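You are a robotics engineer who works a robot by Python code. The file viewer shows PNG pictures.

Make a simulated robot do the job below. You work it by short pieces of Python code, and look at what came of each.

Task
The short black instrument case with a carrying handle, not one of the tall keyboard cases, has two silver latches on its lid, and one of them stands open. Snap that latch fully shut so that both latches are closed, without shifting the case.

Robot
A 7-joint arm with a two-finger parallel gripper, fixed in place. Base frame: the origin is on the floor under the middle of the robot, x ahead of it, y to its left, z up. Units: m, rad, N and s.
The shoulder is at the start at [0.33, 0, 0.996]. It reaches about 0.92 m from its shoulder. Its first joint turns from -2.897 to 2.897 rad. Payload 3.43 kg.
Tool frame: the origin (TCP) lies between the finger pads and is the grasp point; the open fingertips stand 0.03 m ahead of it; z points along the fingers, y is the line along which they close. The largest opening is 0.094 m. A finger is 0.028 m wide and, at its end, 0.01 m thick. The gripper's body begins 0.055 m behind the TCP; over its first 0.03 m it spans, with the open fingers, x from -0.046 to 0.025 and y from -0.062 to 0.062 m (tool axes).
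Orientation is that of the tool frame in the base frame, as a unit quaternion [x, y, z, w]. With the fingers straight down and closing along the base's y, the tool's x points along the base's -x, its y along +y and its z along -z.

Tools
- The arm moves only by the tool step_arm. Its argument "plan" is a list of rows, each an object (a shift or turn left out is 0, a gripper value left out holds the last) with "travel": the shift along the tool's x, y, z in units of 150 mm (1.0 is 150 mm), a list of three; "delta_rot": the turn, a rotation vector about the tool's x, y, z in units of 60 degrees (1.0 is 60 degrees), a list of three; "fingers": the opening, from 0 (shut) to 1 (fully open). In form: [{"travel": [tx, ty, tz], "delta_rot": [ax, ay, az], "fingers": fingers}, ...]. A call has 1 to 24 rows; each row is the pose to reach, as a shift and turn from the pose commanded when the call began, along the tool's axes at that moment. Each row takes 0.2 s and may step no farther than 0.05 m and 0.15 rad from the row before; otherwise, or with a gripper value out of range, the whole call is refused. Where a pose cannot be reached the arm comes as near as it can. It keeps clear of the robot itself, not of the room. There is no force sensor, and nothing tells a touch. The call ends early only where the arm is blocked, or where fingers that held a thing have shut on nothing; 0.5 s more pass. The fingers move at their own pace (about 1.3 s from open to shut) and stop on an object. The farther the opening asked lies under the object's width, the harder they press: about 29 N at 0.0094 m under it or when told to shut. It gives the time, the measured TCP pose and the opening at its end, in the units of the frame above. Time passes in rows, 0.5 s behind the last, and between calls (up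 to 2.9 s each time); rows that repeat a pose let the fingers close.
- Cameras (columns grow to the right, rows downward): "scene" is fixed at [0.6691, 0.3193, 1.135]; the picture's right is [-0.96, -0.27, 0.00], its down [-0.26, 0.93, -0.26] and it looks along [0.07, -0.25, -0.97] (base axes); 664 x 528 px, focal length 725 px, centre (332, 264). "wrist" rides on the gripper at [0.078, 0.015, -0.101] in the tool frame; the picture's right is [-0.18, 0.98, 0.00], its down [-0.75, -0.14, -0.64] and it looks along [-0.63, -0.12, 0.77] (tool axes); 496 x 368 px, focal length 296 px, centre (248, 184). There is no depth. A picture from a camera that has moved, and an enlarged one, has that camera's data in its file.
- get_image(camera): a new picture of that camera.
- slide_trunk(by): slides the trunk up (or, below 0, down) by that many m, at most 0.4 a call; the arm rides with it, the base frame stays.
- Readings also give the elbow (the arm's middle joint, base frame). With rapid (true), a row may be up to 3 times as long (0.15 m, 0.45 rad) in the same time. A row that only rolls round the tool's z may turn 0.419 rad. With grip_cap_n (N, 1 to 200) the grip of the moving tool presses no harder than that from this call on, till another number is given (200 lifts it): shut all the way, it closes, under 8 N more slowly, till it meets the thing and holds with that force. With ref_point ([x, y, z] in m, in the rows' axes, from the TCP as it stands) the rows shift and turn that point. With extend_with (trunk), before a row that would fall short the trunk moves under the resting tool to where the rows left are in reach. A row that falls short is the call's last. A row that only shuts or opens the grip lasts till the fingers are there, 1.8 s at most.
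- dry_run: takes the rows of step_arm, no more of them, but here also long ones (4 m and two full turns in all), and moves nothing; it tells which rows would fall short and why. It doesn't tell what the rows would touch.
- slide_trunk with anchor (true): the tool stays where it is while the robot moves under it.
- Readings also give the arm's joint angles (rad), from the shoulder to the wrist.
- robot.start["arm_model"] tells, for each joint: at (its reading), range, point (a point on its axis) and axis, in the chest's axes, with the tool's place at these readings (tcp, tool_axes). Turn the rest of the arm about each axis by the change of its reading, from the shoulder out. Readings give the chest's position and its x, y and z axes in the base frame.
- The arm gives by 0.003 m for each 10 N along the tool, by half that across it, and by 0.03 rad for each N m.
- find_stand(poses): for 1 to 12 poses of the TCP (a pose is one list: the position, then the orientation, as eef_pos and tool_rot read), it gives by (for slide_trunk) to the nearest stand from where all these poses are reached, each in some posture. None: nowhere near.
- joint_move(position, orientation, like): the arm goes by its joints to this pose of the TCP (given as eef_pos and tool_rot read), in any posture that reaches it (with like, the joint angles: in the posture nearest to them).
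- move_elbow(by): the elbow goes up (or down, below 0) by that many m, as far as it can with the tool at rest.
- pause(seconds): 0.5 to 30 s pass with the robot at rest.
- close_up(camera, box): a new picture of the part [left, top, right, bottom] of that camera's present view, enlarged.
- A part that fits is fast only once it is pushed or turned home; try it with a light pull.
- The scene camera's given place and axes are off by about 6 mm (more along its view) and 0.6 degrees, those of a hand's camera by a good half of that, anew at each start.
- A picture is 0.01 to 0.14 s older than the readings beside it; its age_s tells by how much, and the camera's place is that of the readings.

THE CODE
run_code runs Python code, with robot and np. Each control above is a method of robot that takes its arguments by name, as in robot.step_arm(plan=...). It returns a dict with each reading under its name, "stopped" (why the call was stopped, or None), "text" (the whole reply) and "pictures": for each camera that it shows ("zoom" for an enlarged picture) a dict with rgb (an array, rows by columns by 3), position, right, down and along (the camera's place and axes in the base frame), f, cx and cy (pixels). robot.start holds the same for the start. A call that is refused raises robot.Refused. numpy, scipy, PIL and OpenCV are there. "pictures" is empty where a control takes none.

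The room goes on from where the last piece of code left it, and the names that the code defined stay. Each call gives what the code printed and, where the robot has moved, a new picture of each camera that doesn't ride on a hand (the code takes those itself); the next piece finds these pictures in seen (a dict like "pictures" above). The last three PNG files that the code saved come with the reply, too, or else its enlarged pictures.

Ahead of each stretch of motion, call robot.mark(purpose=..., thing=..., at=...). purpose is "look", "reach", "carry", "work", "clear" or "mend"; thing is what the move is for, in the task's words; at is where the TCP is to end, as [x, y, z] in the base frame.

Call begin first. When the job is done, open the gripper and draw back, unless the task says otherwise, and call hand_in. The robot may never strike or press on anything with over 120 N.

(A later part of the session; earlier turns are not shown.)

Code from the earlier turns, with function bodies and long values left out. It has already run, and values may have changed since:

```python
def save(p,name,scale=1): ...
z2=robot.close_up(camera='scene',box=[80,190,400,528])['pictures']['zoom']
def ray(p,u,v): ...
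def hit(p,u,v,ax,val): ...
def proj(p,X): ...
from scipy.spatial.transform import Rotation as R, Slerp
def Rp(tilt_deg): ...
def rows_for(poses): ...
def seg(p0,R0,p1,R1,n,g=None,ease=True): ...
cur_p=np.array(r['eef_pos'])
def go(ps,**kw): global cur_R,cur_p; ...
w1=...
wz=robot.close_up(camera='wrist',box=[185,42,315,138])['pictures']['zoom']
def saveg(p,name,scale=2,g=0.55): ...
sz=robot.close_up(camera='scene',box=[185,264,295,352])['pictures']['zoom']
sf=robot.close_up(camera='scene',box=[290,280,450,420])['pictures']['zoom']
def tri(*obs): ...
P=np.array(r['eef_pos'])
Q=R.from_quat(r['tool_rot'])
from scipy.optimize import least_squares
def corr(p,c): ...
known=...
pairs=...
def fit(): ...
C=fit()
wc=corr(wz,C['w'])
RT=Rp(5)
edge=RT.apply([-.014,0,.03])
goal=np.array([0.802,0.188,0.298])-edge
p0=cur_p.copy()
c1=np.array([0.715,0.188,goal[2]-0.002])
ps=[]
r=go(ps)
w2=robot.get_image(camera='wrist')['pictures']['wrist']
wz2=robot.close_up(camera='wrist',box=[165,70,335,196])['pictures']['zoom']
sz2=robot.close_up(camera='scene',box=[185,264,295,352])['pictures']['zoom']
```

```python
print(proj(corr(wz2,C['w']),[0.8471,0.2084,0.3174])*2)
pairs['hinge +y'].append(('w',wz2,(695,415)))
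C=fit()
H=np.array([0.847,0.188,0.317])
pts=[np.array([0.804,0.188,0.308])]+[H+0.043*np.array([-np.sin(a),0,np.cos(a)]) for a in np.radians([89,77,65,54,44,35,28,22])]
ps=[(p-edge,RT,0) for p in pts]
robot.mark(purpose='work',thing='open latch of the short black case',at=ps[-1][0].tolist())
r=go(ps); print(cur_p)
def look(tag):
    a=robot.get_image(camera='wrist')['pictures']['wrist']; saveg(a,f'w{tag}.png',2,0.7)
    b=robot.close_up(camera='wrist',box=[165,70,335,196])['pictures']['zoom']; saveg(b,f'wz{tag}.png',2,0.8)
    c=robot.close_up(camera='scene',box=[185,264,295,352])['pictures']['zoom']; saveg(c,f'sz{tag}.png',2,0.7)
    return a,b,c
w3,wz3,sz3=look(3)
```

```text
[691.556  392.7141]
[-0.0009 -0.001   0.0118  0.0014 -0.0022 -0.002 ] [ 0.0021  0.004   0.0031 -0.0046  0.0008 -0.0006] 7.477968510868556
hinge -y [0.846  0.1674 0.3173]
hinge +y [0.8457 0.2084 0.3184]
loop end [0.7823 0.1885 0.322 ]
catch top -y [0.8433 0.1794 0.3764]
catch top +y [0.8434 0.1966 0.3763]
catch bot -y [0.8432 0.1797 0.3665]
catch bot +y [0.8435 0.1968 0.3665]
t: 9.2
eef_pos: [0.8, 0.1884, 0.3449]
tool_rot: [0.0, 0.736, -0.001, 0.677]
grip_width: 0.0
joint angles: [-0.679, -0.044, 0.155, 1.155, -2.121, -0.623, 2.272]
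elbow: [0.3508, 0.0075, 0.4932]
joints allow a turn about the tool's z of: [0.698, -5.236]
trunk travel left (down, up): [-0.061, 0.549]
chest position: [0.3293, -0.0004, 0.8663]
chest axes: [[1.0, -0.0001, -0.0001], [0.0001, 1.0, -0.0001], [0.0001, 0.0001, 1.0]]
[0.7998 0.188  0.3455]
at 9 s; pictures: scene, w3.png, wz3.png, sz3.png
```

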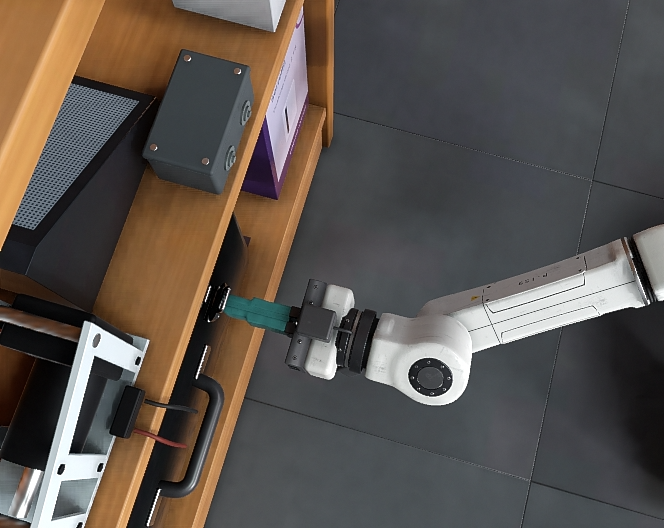

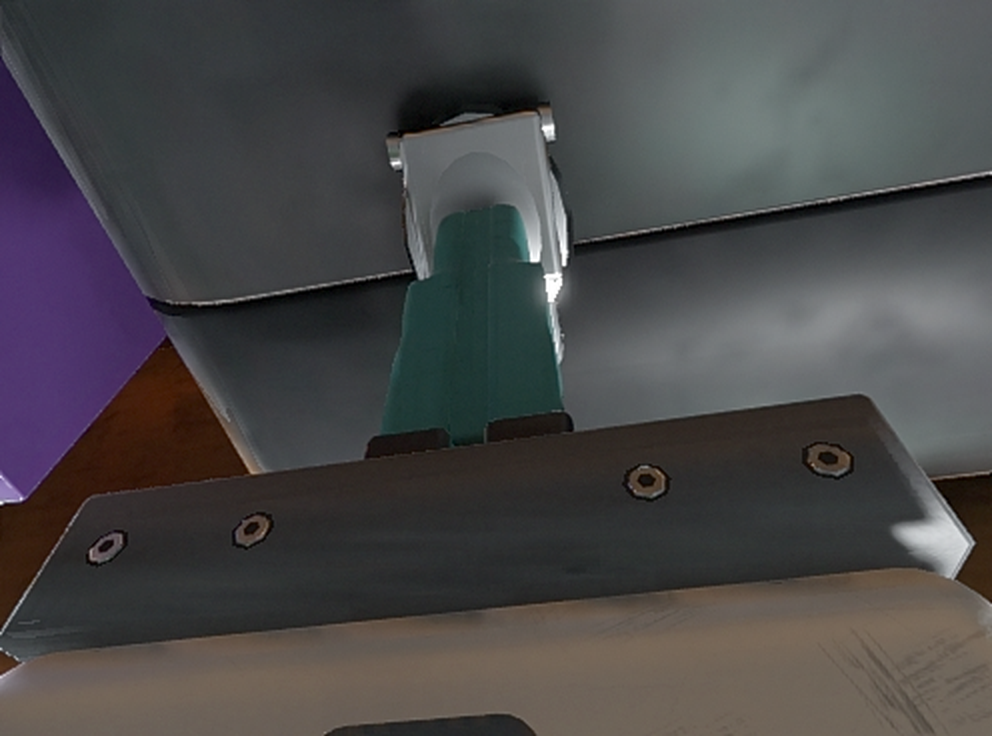

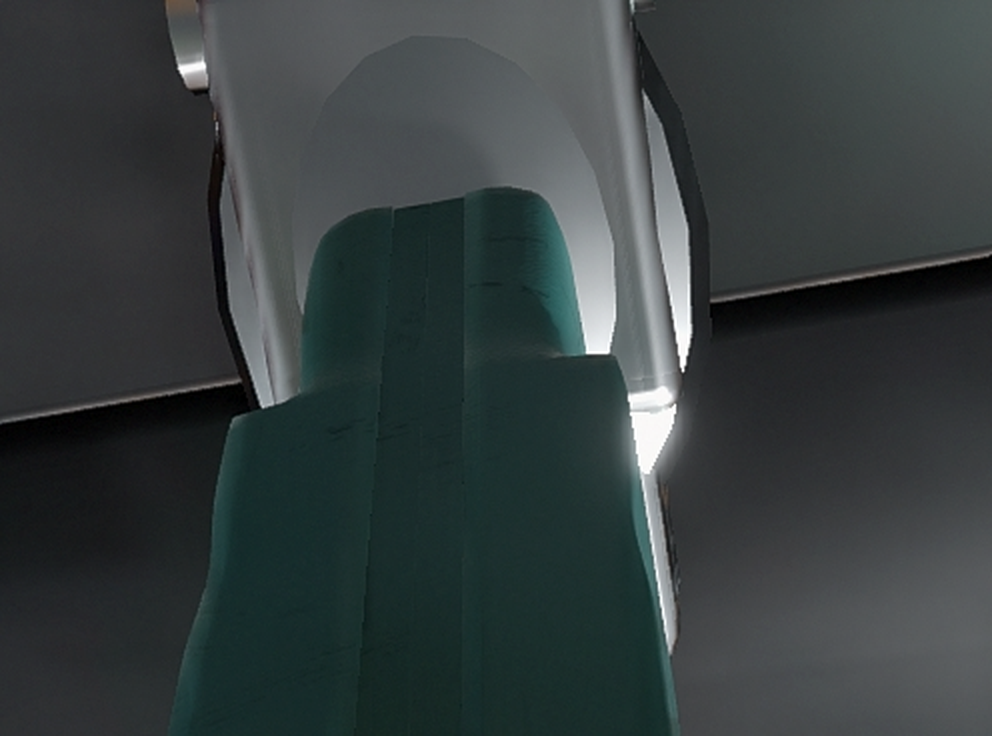

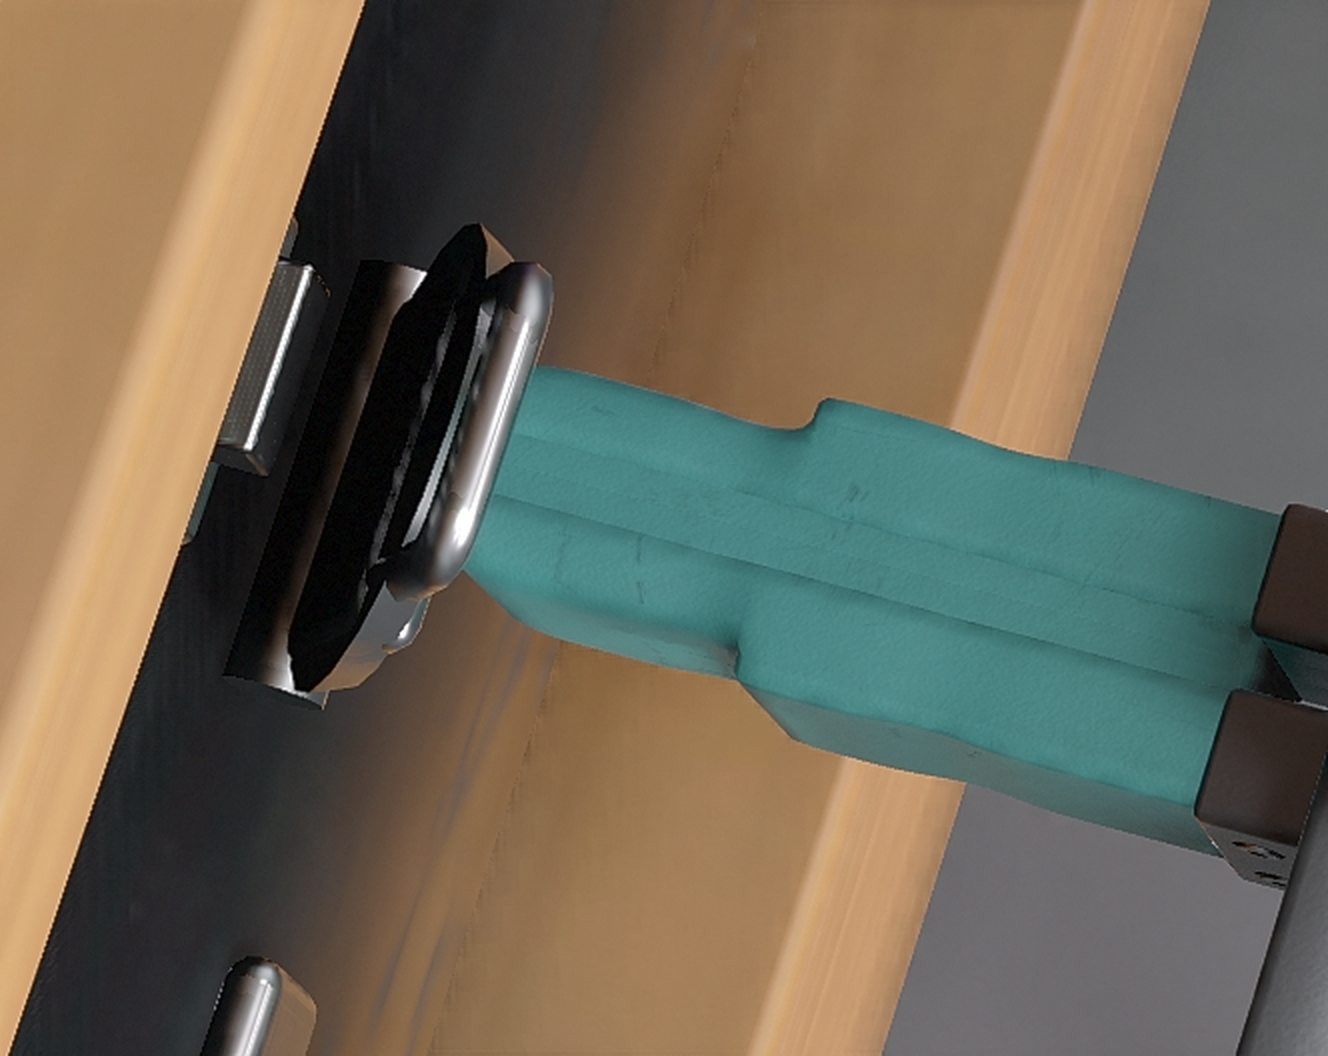

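```python
import cv2
def shift(a,b,box,m=12):
    A=cv2.cvtColor(np.asarray(a['rgb']).astype(np.uint8),cv2.COLOR_RGB2GRAY).astype(np.float32);B=cv2.cvtColor(np.asarray(b['rgb']).astype(np.uint8),cv2.COLOR_RGB2GRAY).astype(np.float32)
    l,t,rr,bb=box;k=4
    T=cv2.resize(A[t:bb,l:rr],None,fx=k,fy=k,interpolation=cv2.INTER_CUBIC);S=cv2.resize(B[t-m:bb+m,l-m:rr+m],None,fx=k,fy=k,interpolation=cv2.INTER_CUBIC)
    M=cv2.matchTemplate(S,T,cv2.TM_CCOEFF_NORMED);_,v,_,loc=cv2.minMaxLoc(M);return np.array(loc)/k-m,round(v,3)
zb=robot.close_up(camera='scene',box=[80,190,400,528])['pictures']['zoom']
for nm,b in (('handle near',(262,280,312,330)),('handle far',(200,440,275,490)),('plate',(258,238,292,296)),('corner',(330,65,356,100))): print(nm,shift(z2,zb,b,5))
sc=corr(sz3,C['s'])
for zz in (0.375,0.38,0.385): print(hit(sc,500/2,425/2,2,zz))
print('tip edge',proj(sc,cur_p+edge)*2,'closed loop',proj(sc,[0.847,0.188,0.383])*2)
both=np.concatenate([np.asarray(z2['rgb'])[20:130,290:380],np.asarray(zb['rgb'])[20:130,290:380]],1); saveg({'rgb':both},'cmp.png',6,0.7)
saveg(zb,'zb.png',2,0.7)
wzz=robot.close_up(camera='wrist',box=[170,35,320,147])['pictures']['zoom']; saveg(wzz,'wzz.png',2,0.7)
```

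```text
handle near (array([-0.5 , -0.25]), 0.981)
handle far (array([-0.25, -0.5 ]), 0.99)
plate (array([-0.75,  0.25]), 0.964)
corner (array([-0.75, -0.25]), 0.978)
[0.8237 0.1884 0.375 ]
[0.8227 0.1893 0.38  ]
[0.8217 0.1901 0.385 ]
tip edge [454.4342 442.8178] closed loop [234.6207 330.8689]
at 9 s; pictures: cmp.png, zb.png, wzz.png
```

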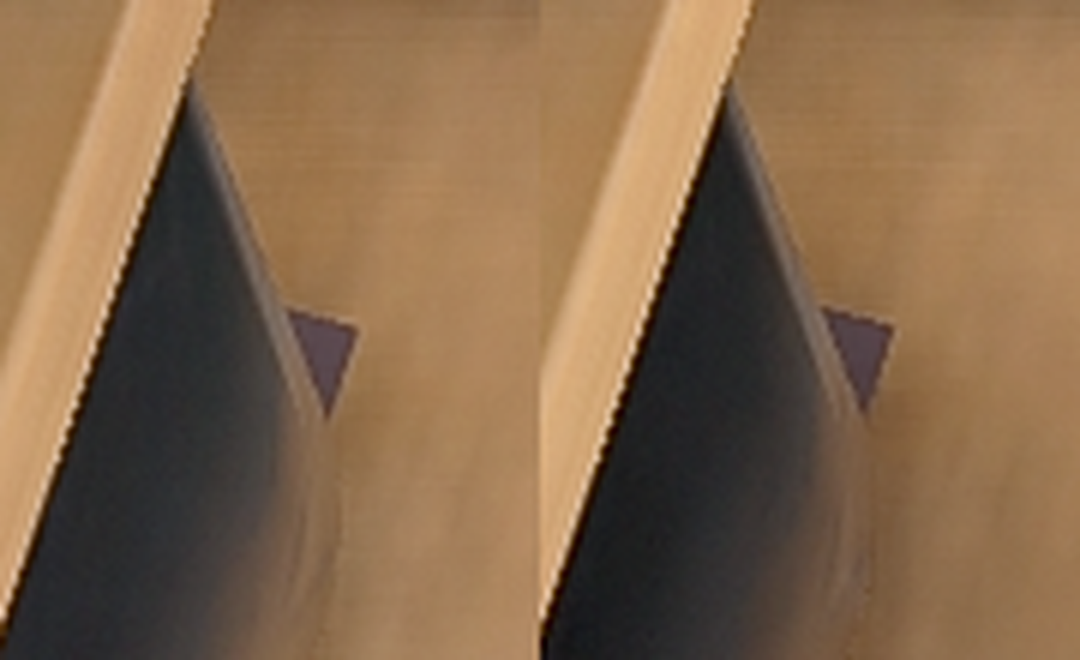

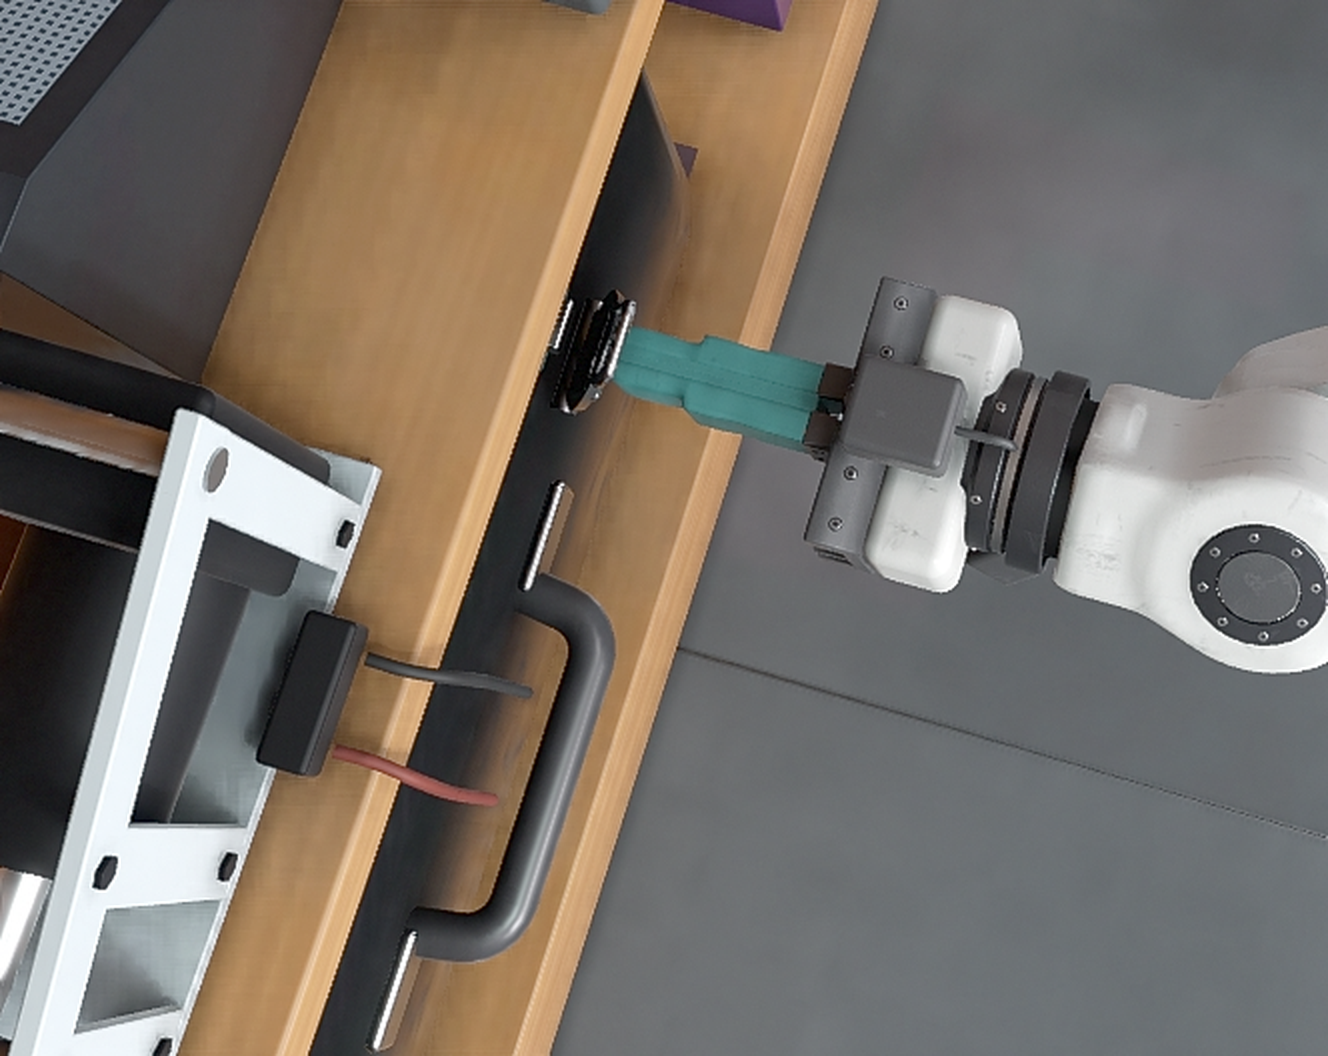

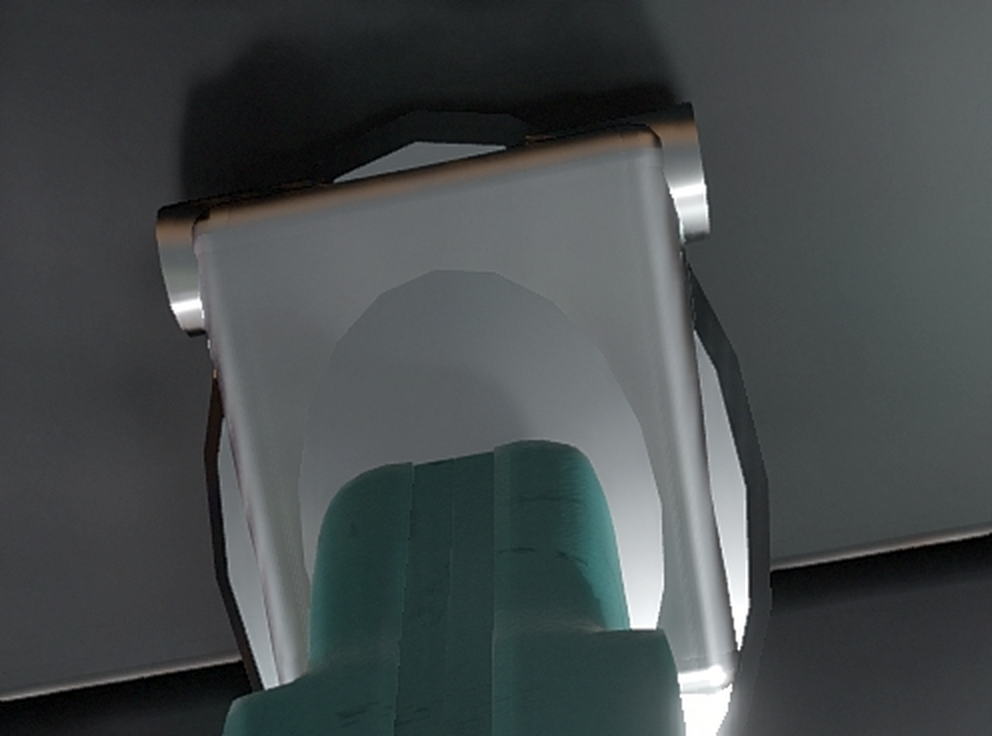

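```python
for pic,uv,tcp in ((sz2,(1160,612),[0.7715,0.1882,0.2871]),(sz3,(822,400),[0.8,0.1884,0.3449]),(sz2,(1088,848),[0.7715,0.1882,0.2871]),(sz3,(738,655),[0.8,0.1884,0.3449])):
    print(hit(corr(pic,C['s']),uv[0]/2,uv[1]/2,2,tcp[2]+0.011)-tcp)
p=cur_p.copy()
ps=[(p+[0.002,0,0.002],RT,0),(p+[0.004,0,0.004],RT,0)]
robot.mark(purpose='work',thing='open latch of the short black case',at=ps[-1][0].tolist())
r=go(ps); print(cur_p)
w4,wz4,sz4=look(4)
print('handle plate',shift(sz,sz4,(100,470,170,512)),shift(sz3,sz4,(100,470,170,512)))
```

```text
[ 0.0009 -0.0124  0.011 ]
[ 0.0003 -0.0133  0.011 ]
[0.001  0.0115 0.011 ]
[0.0006 0.0111 0.011 ]
t: 10.1
eef_pos: [0.8046, 0.1889, 0.3502]
tool_rot: [-0.001, 0.737, 0.0, 0.676]
grip_width: 0.0
joint angles: [-0.675, -0.038, 0.157, 1.164, -2.108, -0.613, 2.255]
elbow: [0.3524, 0.008, 0.4934]
joints allow a turn about the tool's z of: [0.698, -5.236]
trunk travel left (down, up): [-0.061, 0.549]
chest position: [0.3292, -0.0003, 0.8664]
chest axes: [[1.0, 0.0, -0.0001], [0.0, 1.0, -0.0001], [0.0001, 0.0001, 1.0]]
[0.8038 0.188  0.3495]
handle plate (array([-2.25, -1.  ]), 0.981) (array([0., 0.]), 1.0)
at 10 s; pictures: scene, w4.png, wz4.png, sz4.png
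```

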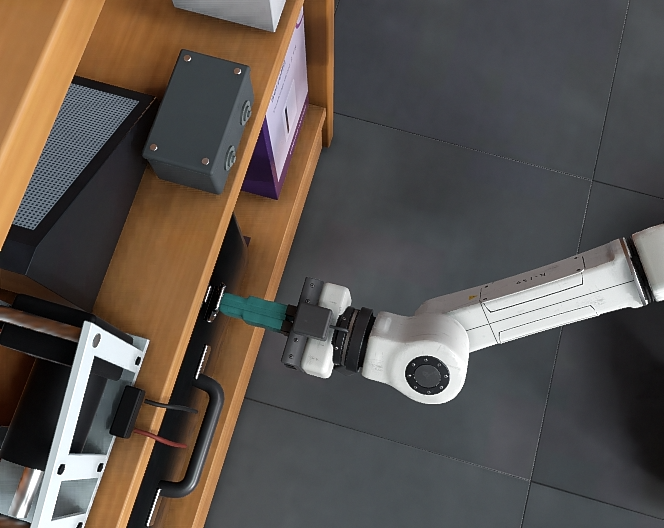

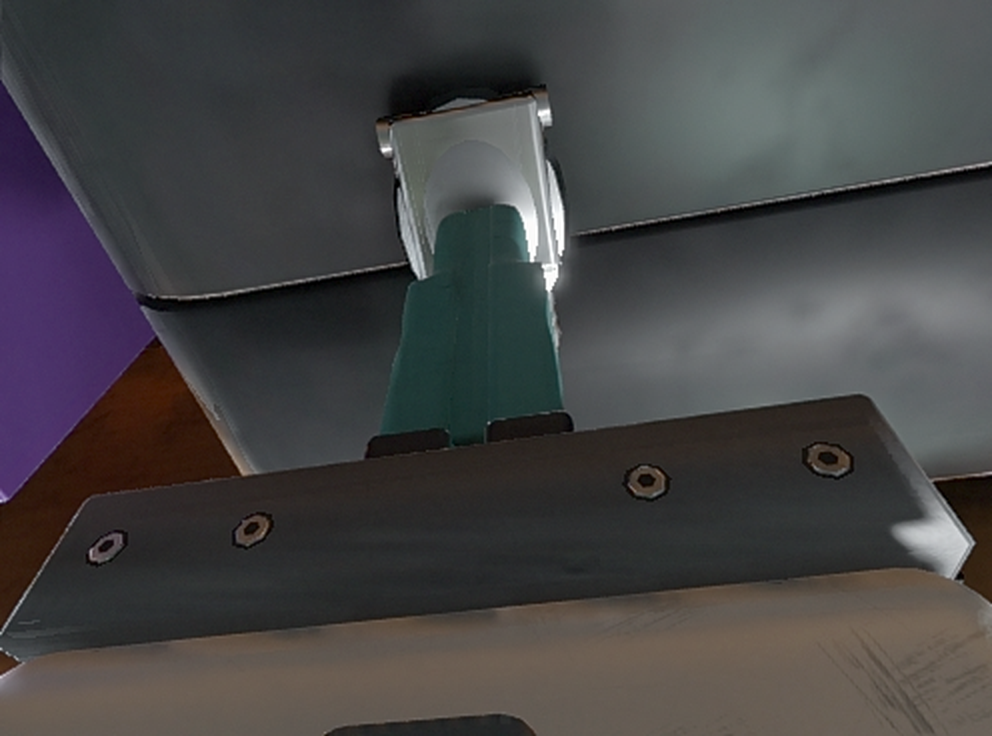

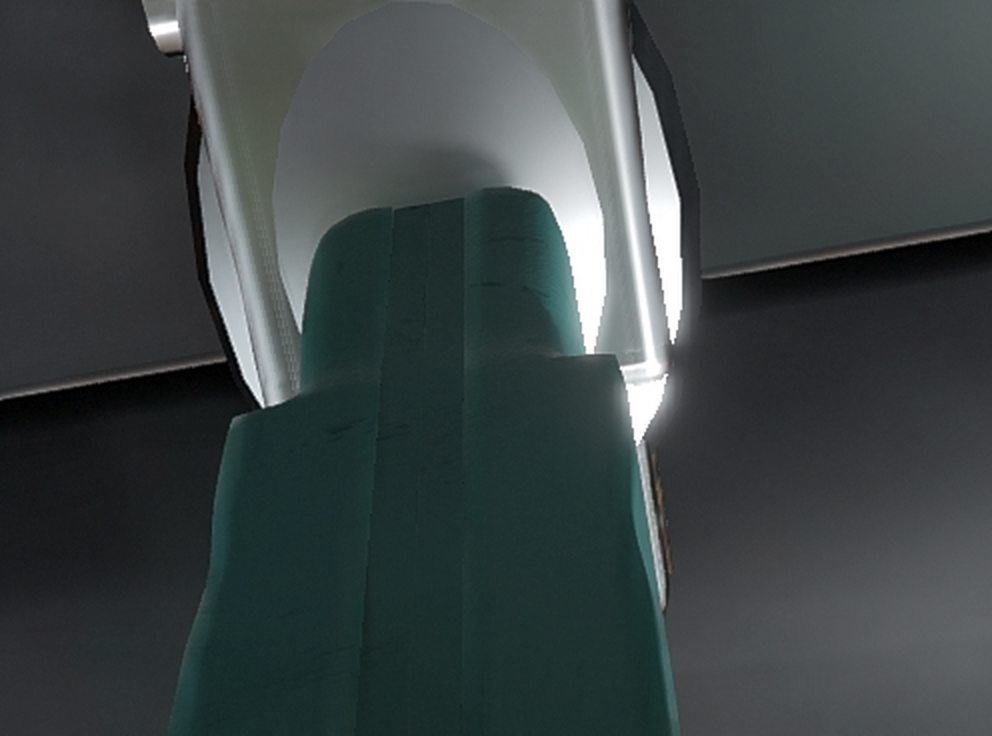

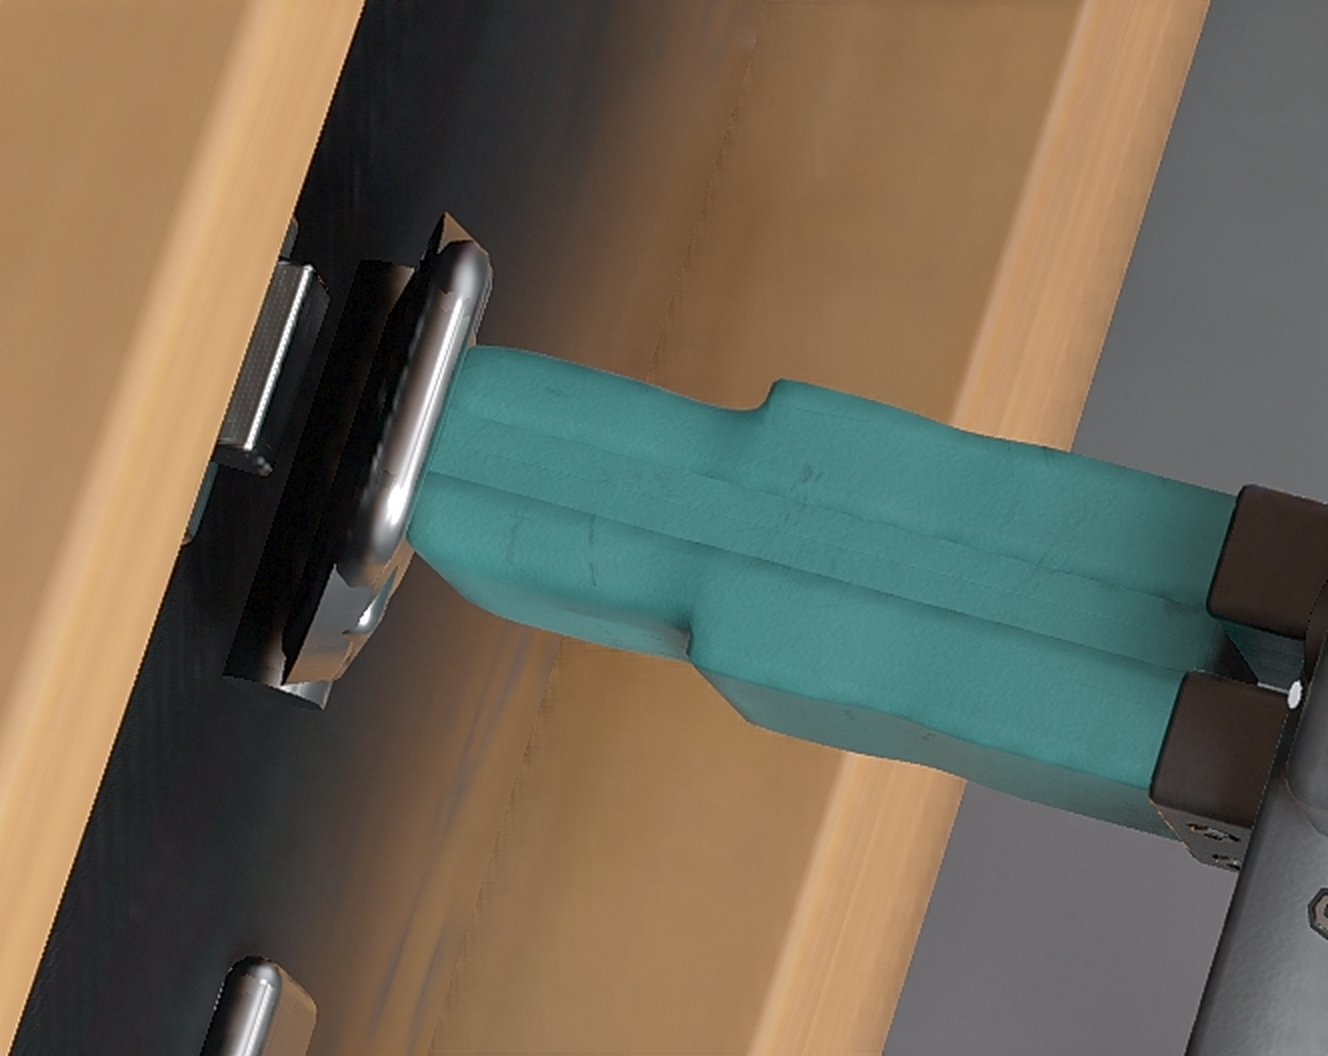

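```python
p=cur_p.copy()
ps=[(p+[0.0025,0,0.0007],RT,0),(p+[0.005,0,0.0012],RT,0),(p+[0.007,0,0.0015],RT,0)]
robot.mark(purpose='work',thing='open latch of the short black case',at=ps[-1][0].tolist())
r=go(ps); print(cur_p)
w5,wz5,sz5=look(5)
print('handle plate',shift(sz,sz5,(100,470,170,512)),shift(sz4,sz5,(100,470,170,512)))
```

```text
t: 10.9
eef_pos: [0.8112, 0.1894, 0.3518]
tool_rot: [0.0, 0.736, 0.0, 0.677]
grip_width: 0.0
joint angles: [-0.67, -0.024, 0.164, 1.152, -2.122, -0.6, 2.262]
elbow: [0.3564, 0.0132, 0.4939]
joints allow a turn about the tool's z of: [0.698, -5.236]
trunk travel left (down, up): [-0.061, 0.549]
chest position: [0.3292, -0.0003, 0.8664]
chest axes: [[1.0, 0.0, -0.0002], [0.0, 1.0, -0.0001], [0.0002, 0.0001, 1.0]]
[0.8108 0.188  0.351 ]
handle plate (array([-2.25, -1.  ]), 0.98) (array([0., 0.]), 1.0)
at 11 s; pictures: scene, w5.png, wz5.png, sz5.png
```

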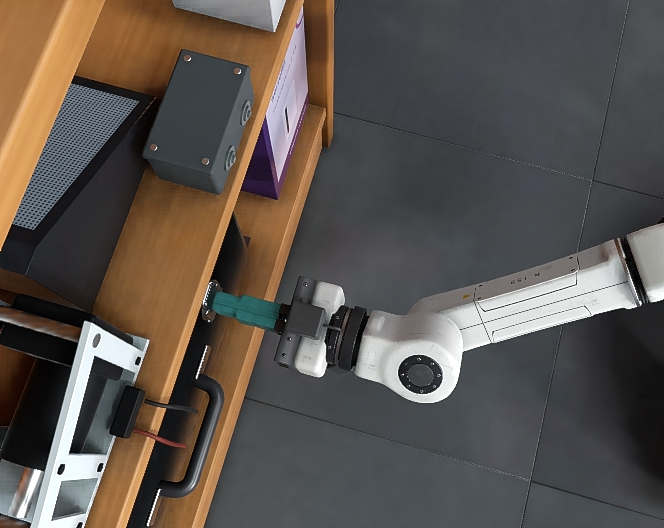

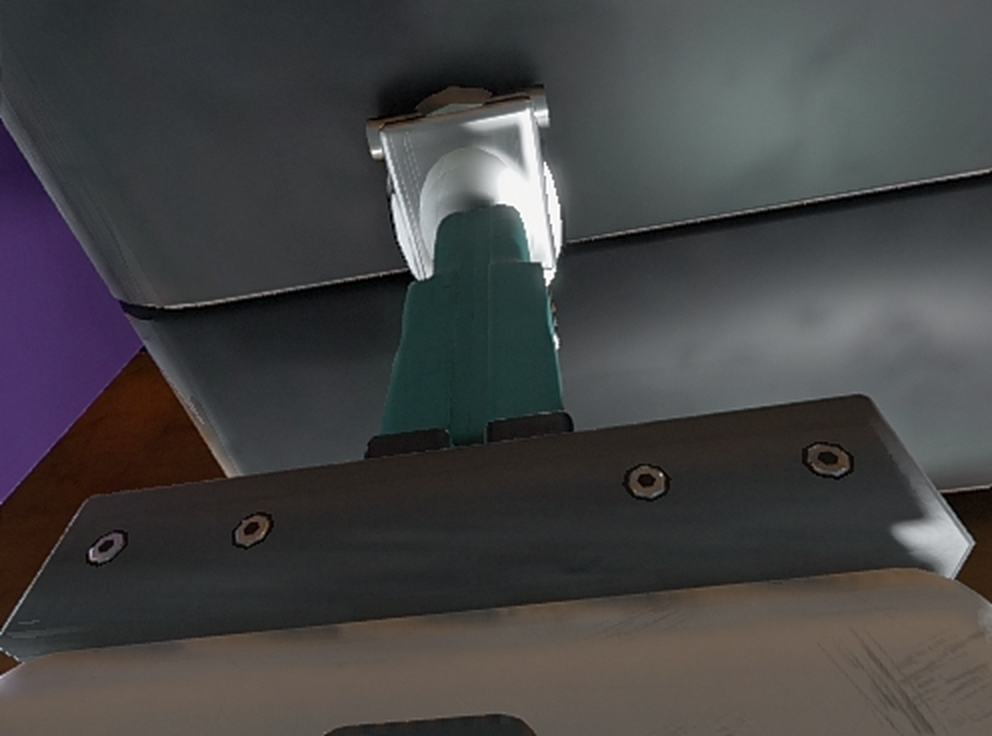

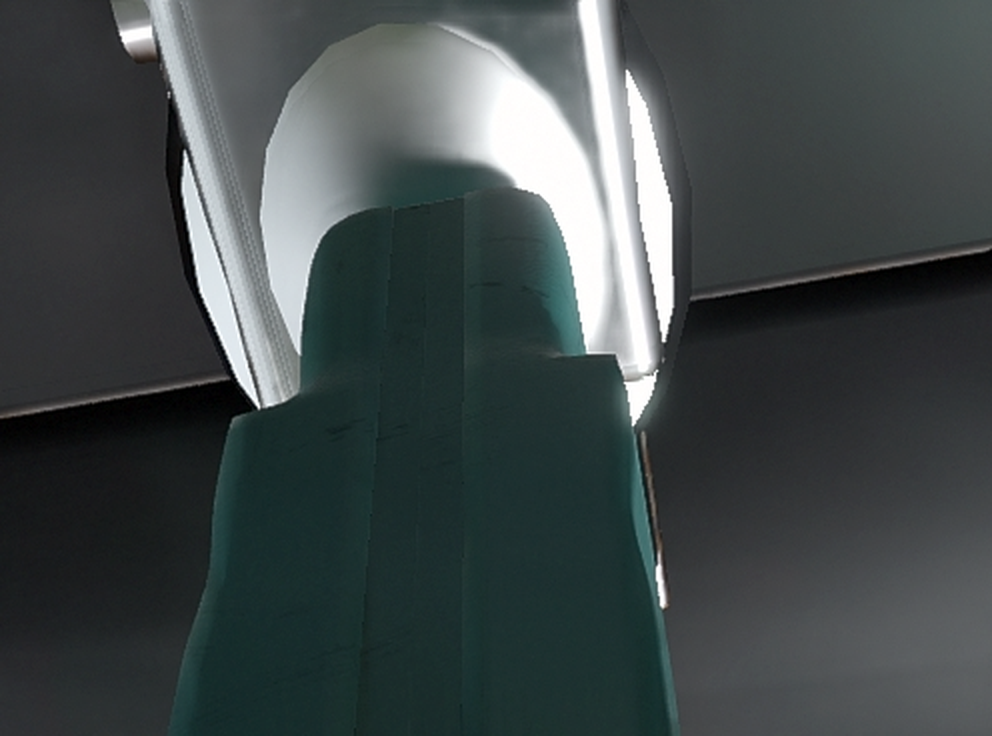

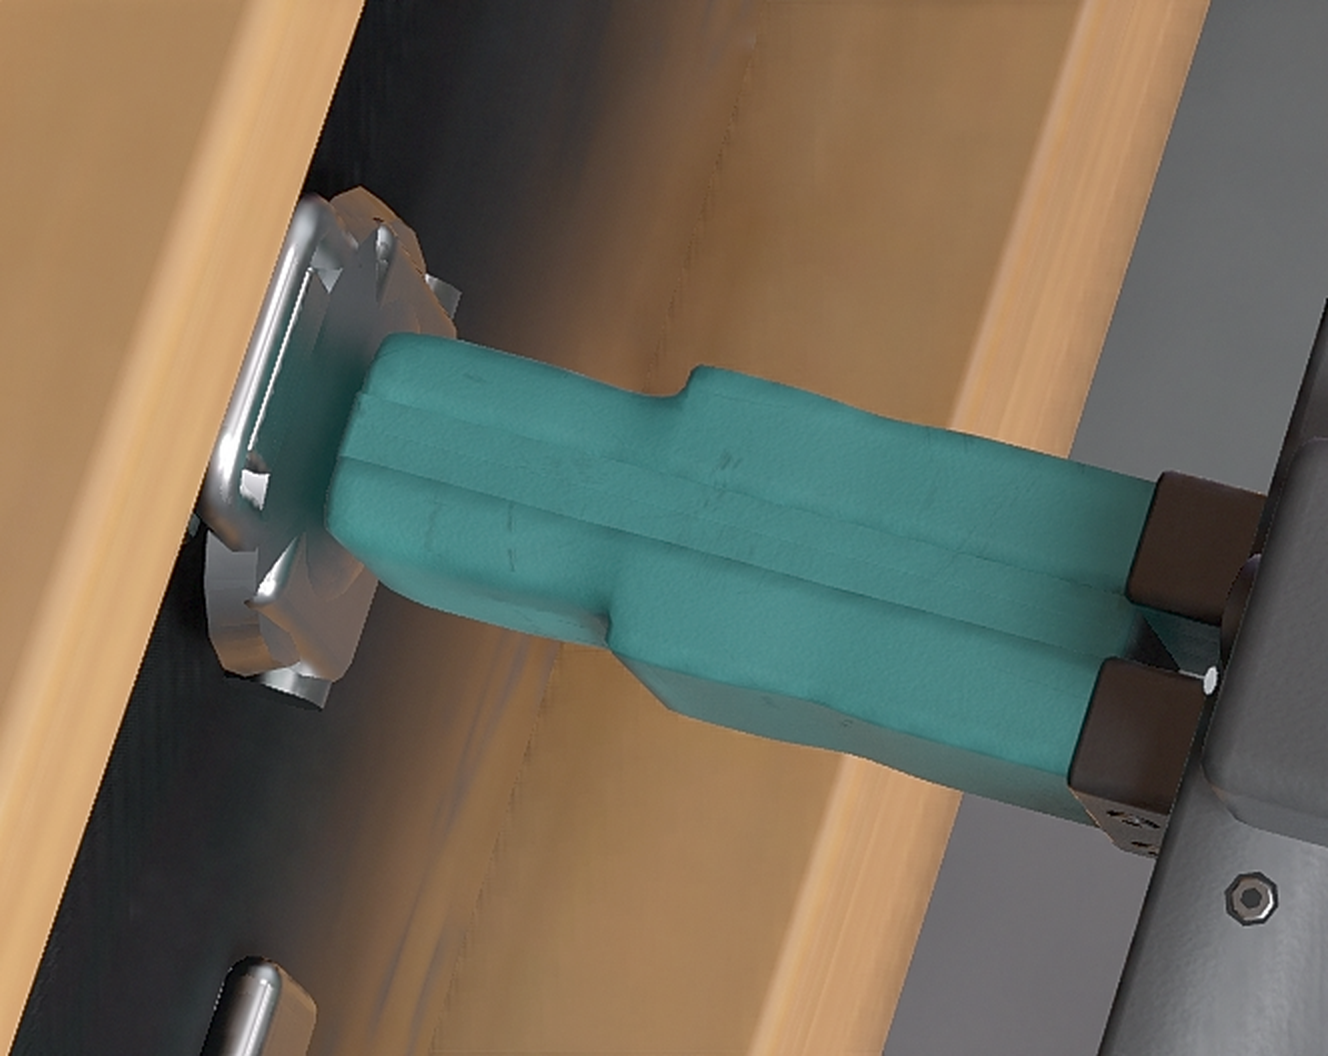

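```python
p=cur_p.copy()
ps=[(p+[0.002,0,0],RT,0)]
robot.mark(purpose='work',thing='open latch of the short black case',at=ps[-1][0].tolist())
r=go(ps); print(cur_p)
w6,wz6,sz6=look(6)
print('handle plate',shift(sz,sz6,(100,470,170,512)),shift(sz5,sz6,(100,470,170,512)))
print('finger',shift(sz5,sz6,(320,175,380,215),20),'plate corner',shift(sz5,sz6,(120,280,150,310),15))
```

```text
t: 11.5
eef_pos: [0.8125, 0.1887, 0.3507]
tool_rot: [-0.001, 0.737, 0.0, 0.676]
grip_width: 0.0
joint angles: [-0.667, -0.021, 0.168, 1.148, -2.129, -0.595, 2.267]
elbow: [0.3586, 0.0119, 0.4949]
joints allow a turn about the tool's z of: [0.698, -5.236]
trunk travel left (down, up): [-0.061, 0.549]
chest position: [0.3292, -0.0004, 0.8663]
chest axes: [[1.0, 0.0, -0.0002], [0.0, 1.0, -0.0001], [0.0002, 0.0001, 1.0]]
[0.8128 0.188  0.351 ]
handle plate (array([-2.  , -1.25]), 0.98) (array([0., 0.]), 1.0)
finger (array([-8.  , -5.25]), 0.897) plate corner (array([0., 0.]), 1.0)
at 12 s; pictures: scene, w6.png, wz6.png, sz6.png
```

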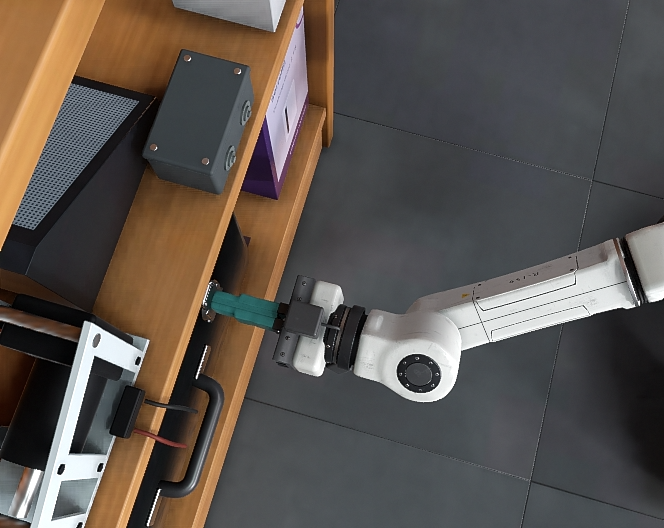

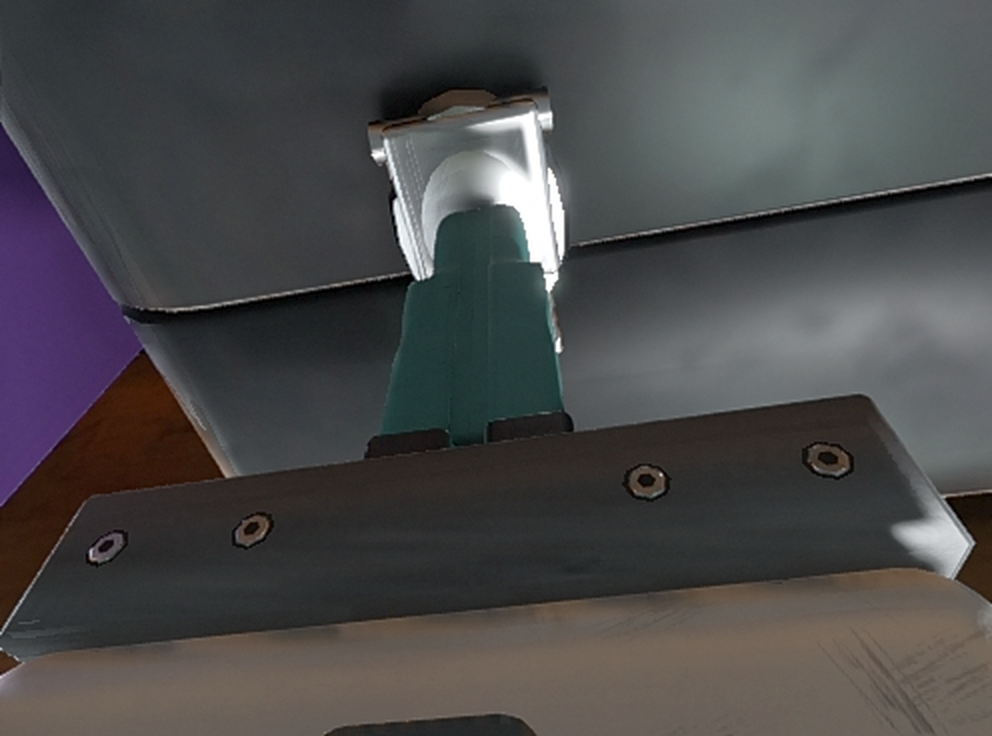

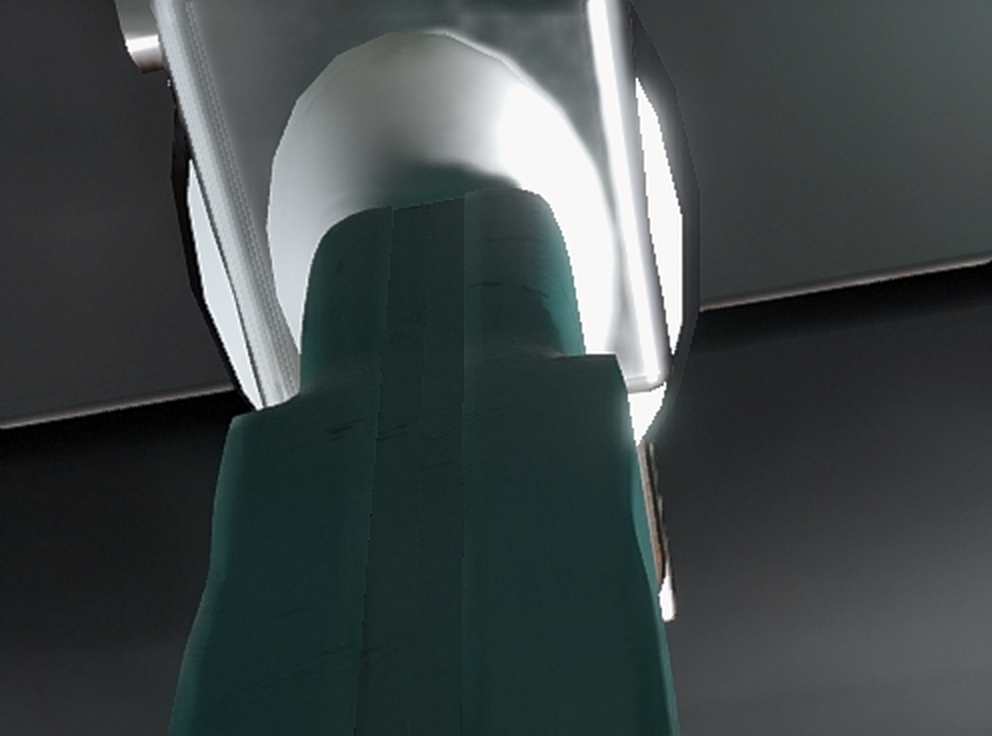

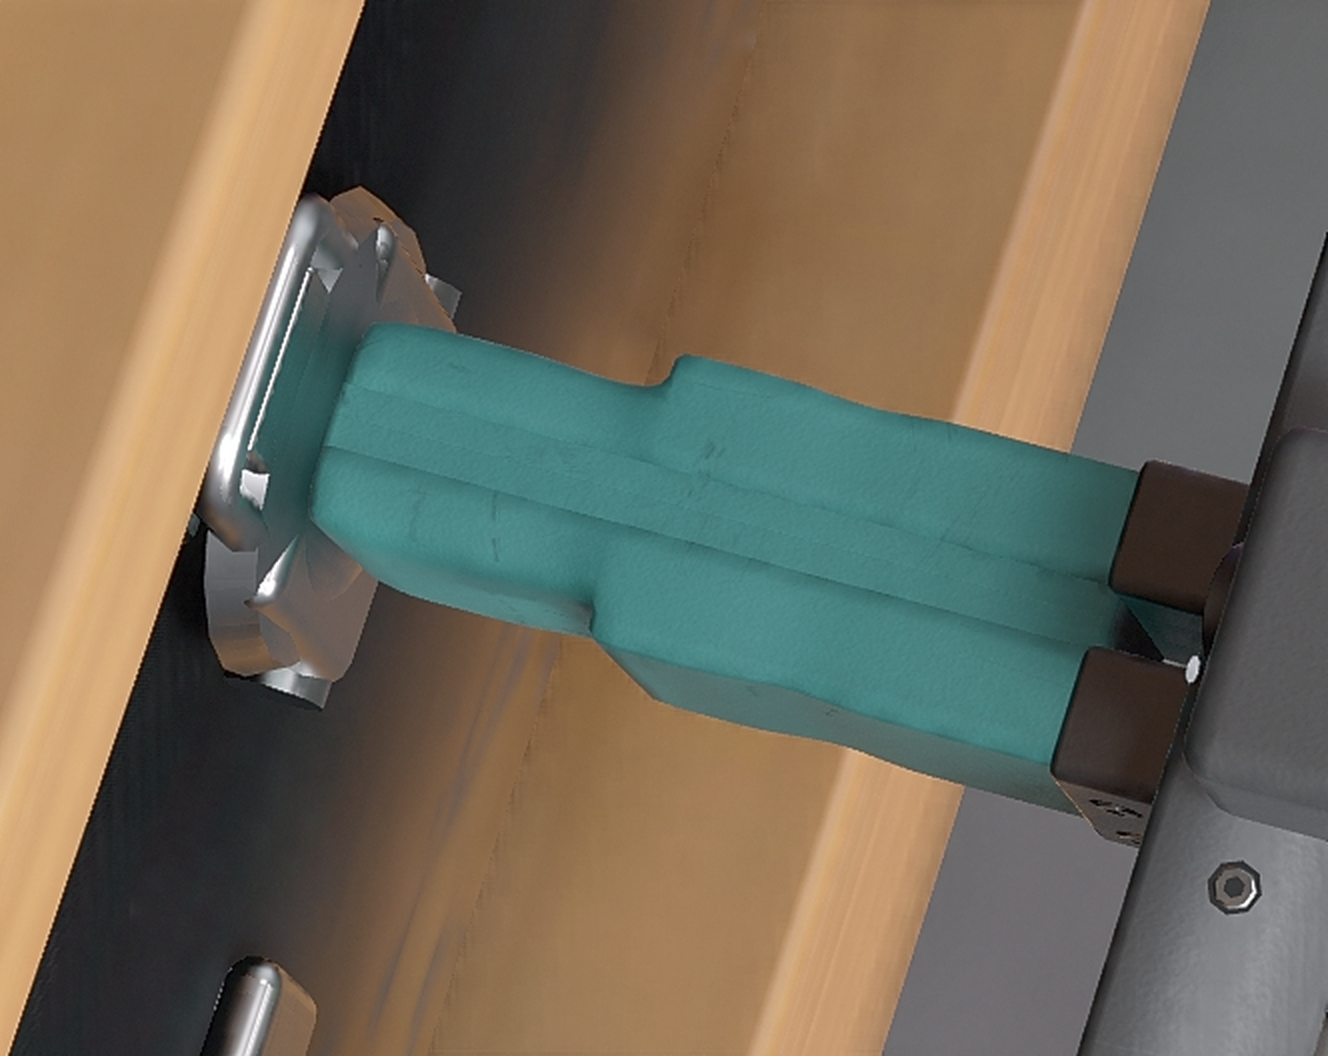

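```python
goal=np.array([0.63,0.28,0.41])
q=dict(w6); q['position']=w6['position']+goal-cur_p
print(proj(q,[0.845,0.188,0.35]),proj(q,[0.845,0.48,0.35]))
p0=cur_p.copy(); c1=np.array([0.72,0.188,0.357])
ps=[]
for i in range(1,9):
    a=i/8; a=0.5*a+0.5*(3*a*a-2*a**3); ps.append(((1-a)**2*p0+2*a*(1-a)*c1+a*a*goal,RT,0 if i<2 else 1))
d=robot.dry_run(plan=rows_for(ps))['text']; print(d)
if 'every row' in d:
    robot.mark(purpose='clear',thing='shut latch of the short black case',at=goal.tolist())
    r=go(ps)
    w7=robot.get_image(camera='wrist')['pictures']['wrist']; saveg({'rgb':np.asarray(w7['rgb'])[::-1,::-1]},'w7.png',2,0.7)
    sz7=robot.close_up(camera='scene',box=[185,264,295,352])['pictures']['zoom']; saveg(sz7,'sz7.png',2,0.7)
    print('case',shift(sz,sz7,(100,470,170,512)),'latch',shift(sz6,sz7,(120,280,150,310),15))
```

```text
[143.5058  13.3096] [471.8715 -59.6076]
every row is in reach
t: 13.5
eef_pos: [0.6278, 0.2808, 0.4107]
tool_rot: [-0.001, 0.738, -0.003, 0.675]
grip_width: 0.0936
joint angles: [-0.805, -0.188, -0.337, 1.466, -1.665, -1.148, 1.834]
elbow: [0.298, -0.0145, 0.4948]
joints allow a turn about the tool's z of: [1.047, -4.712]
trunk travel left (down, up): [-0.061, 0.549]
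chest position: [0.3292, -0.0004, 0.8664]
chest axes: [[1.0, -0.0001, -0.0001], [0.0001, 1.0, -0.0001], [0.0001, 0.0001, 1.0]]
case (array([-2.25, -1.25]), 0.984) latch (array([0., 0.]), 0.963)
at 13 s; pictures: scene, w7.png, sz7.png
```

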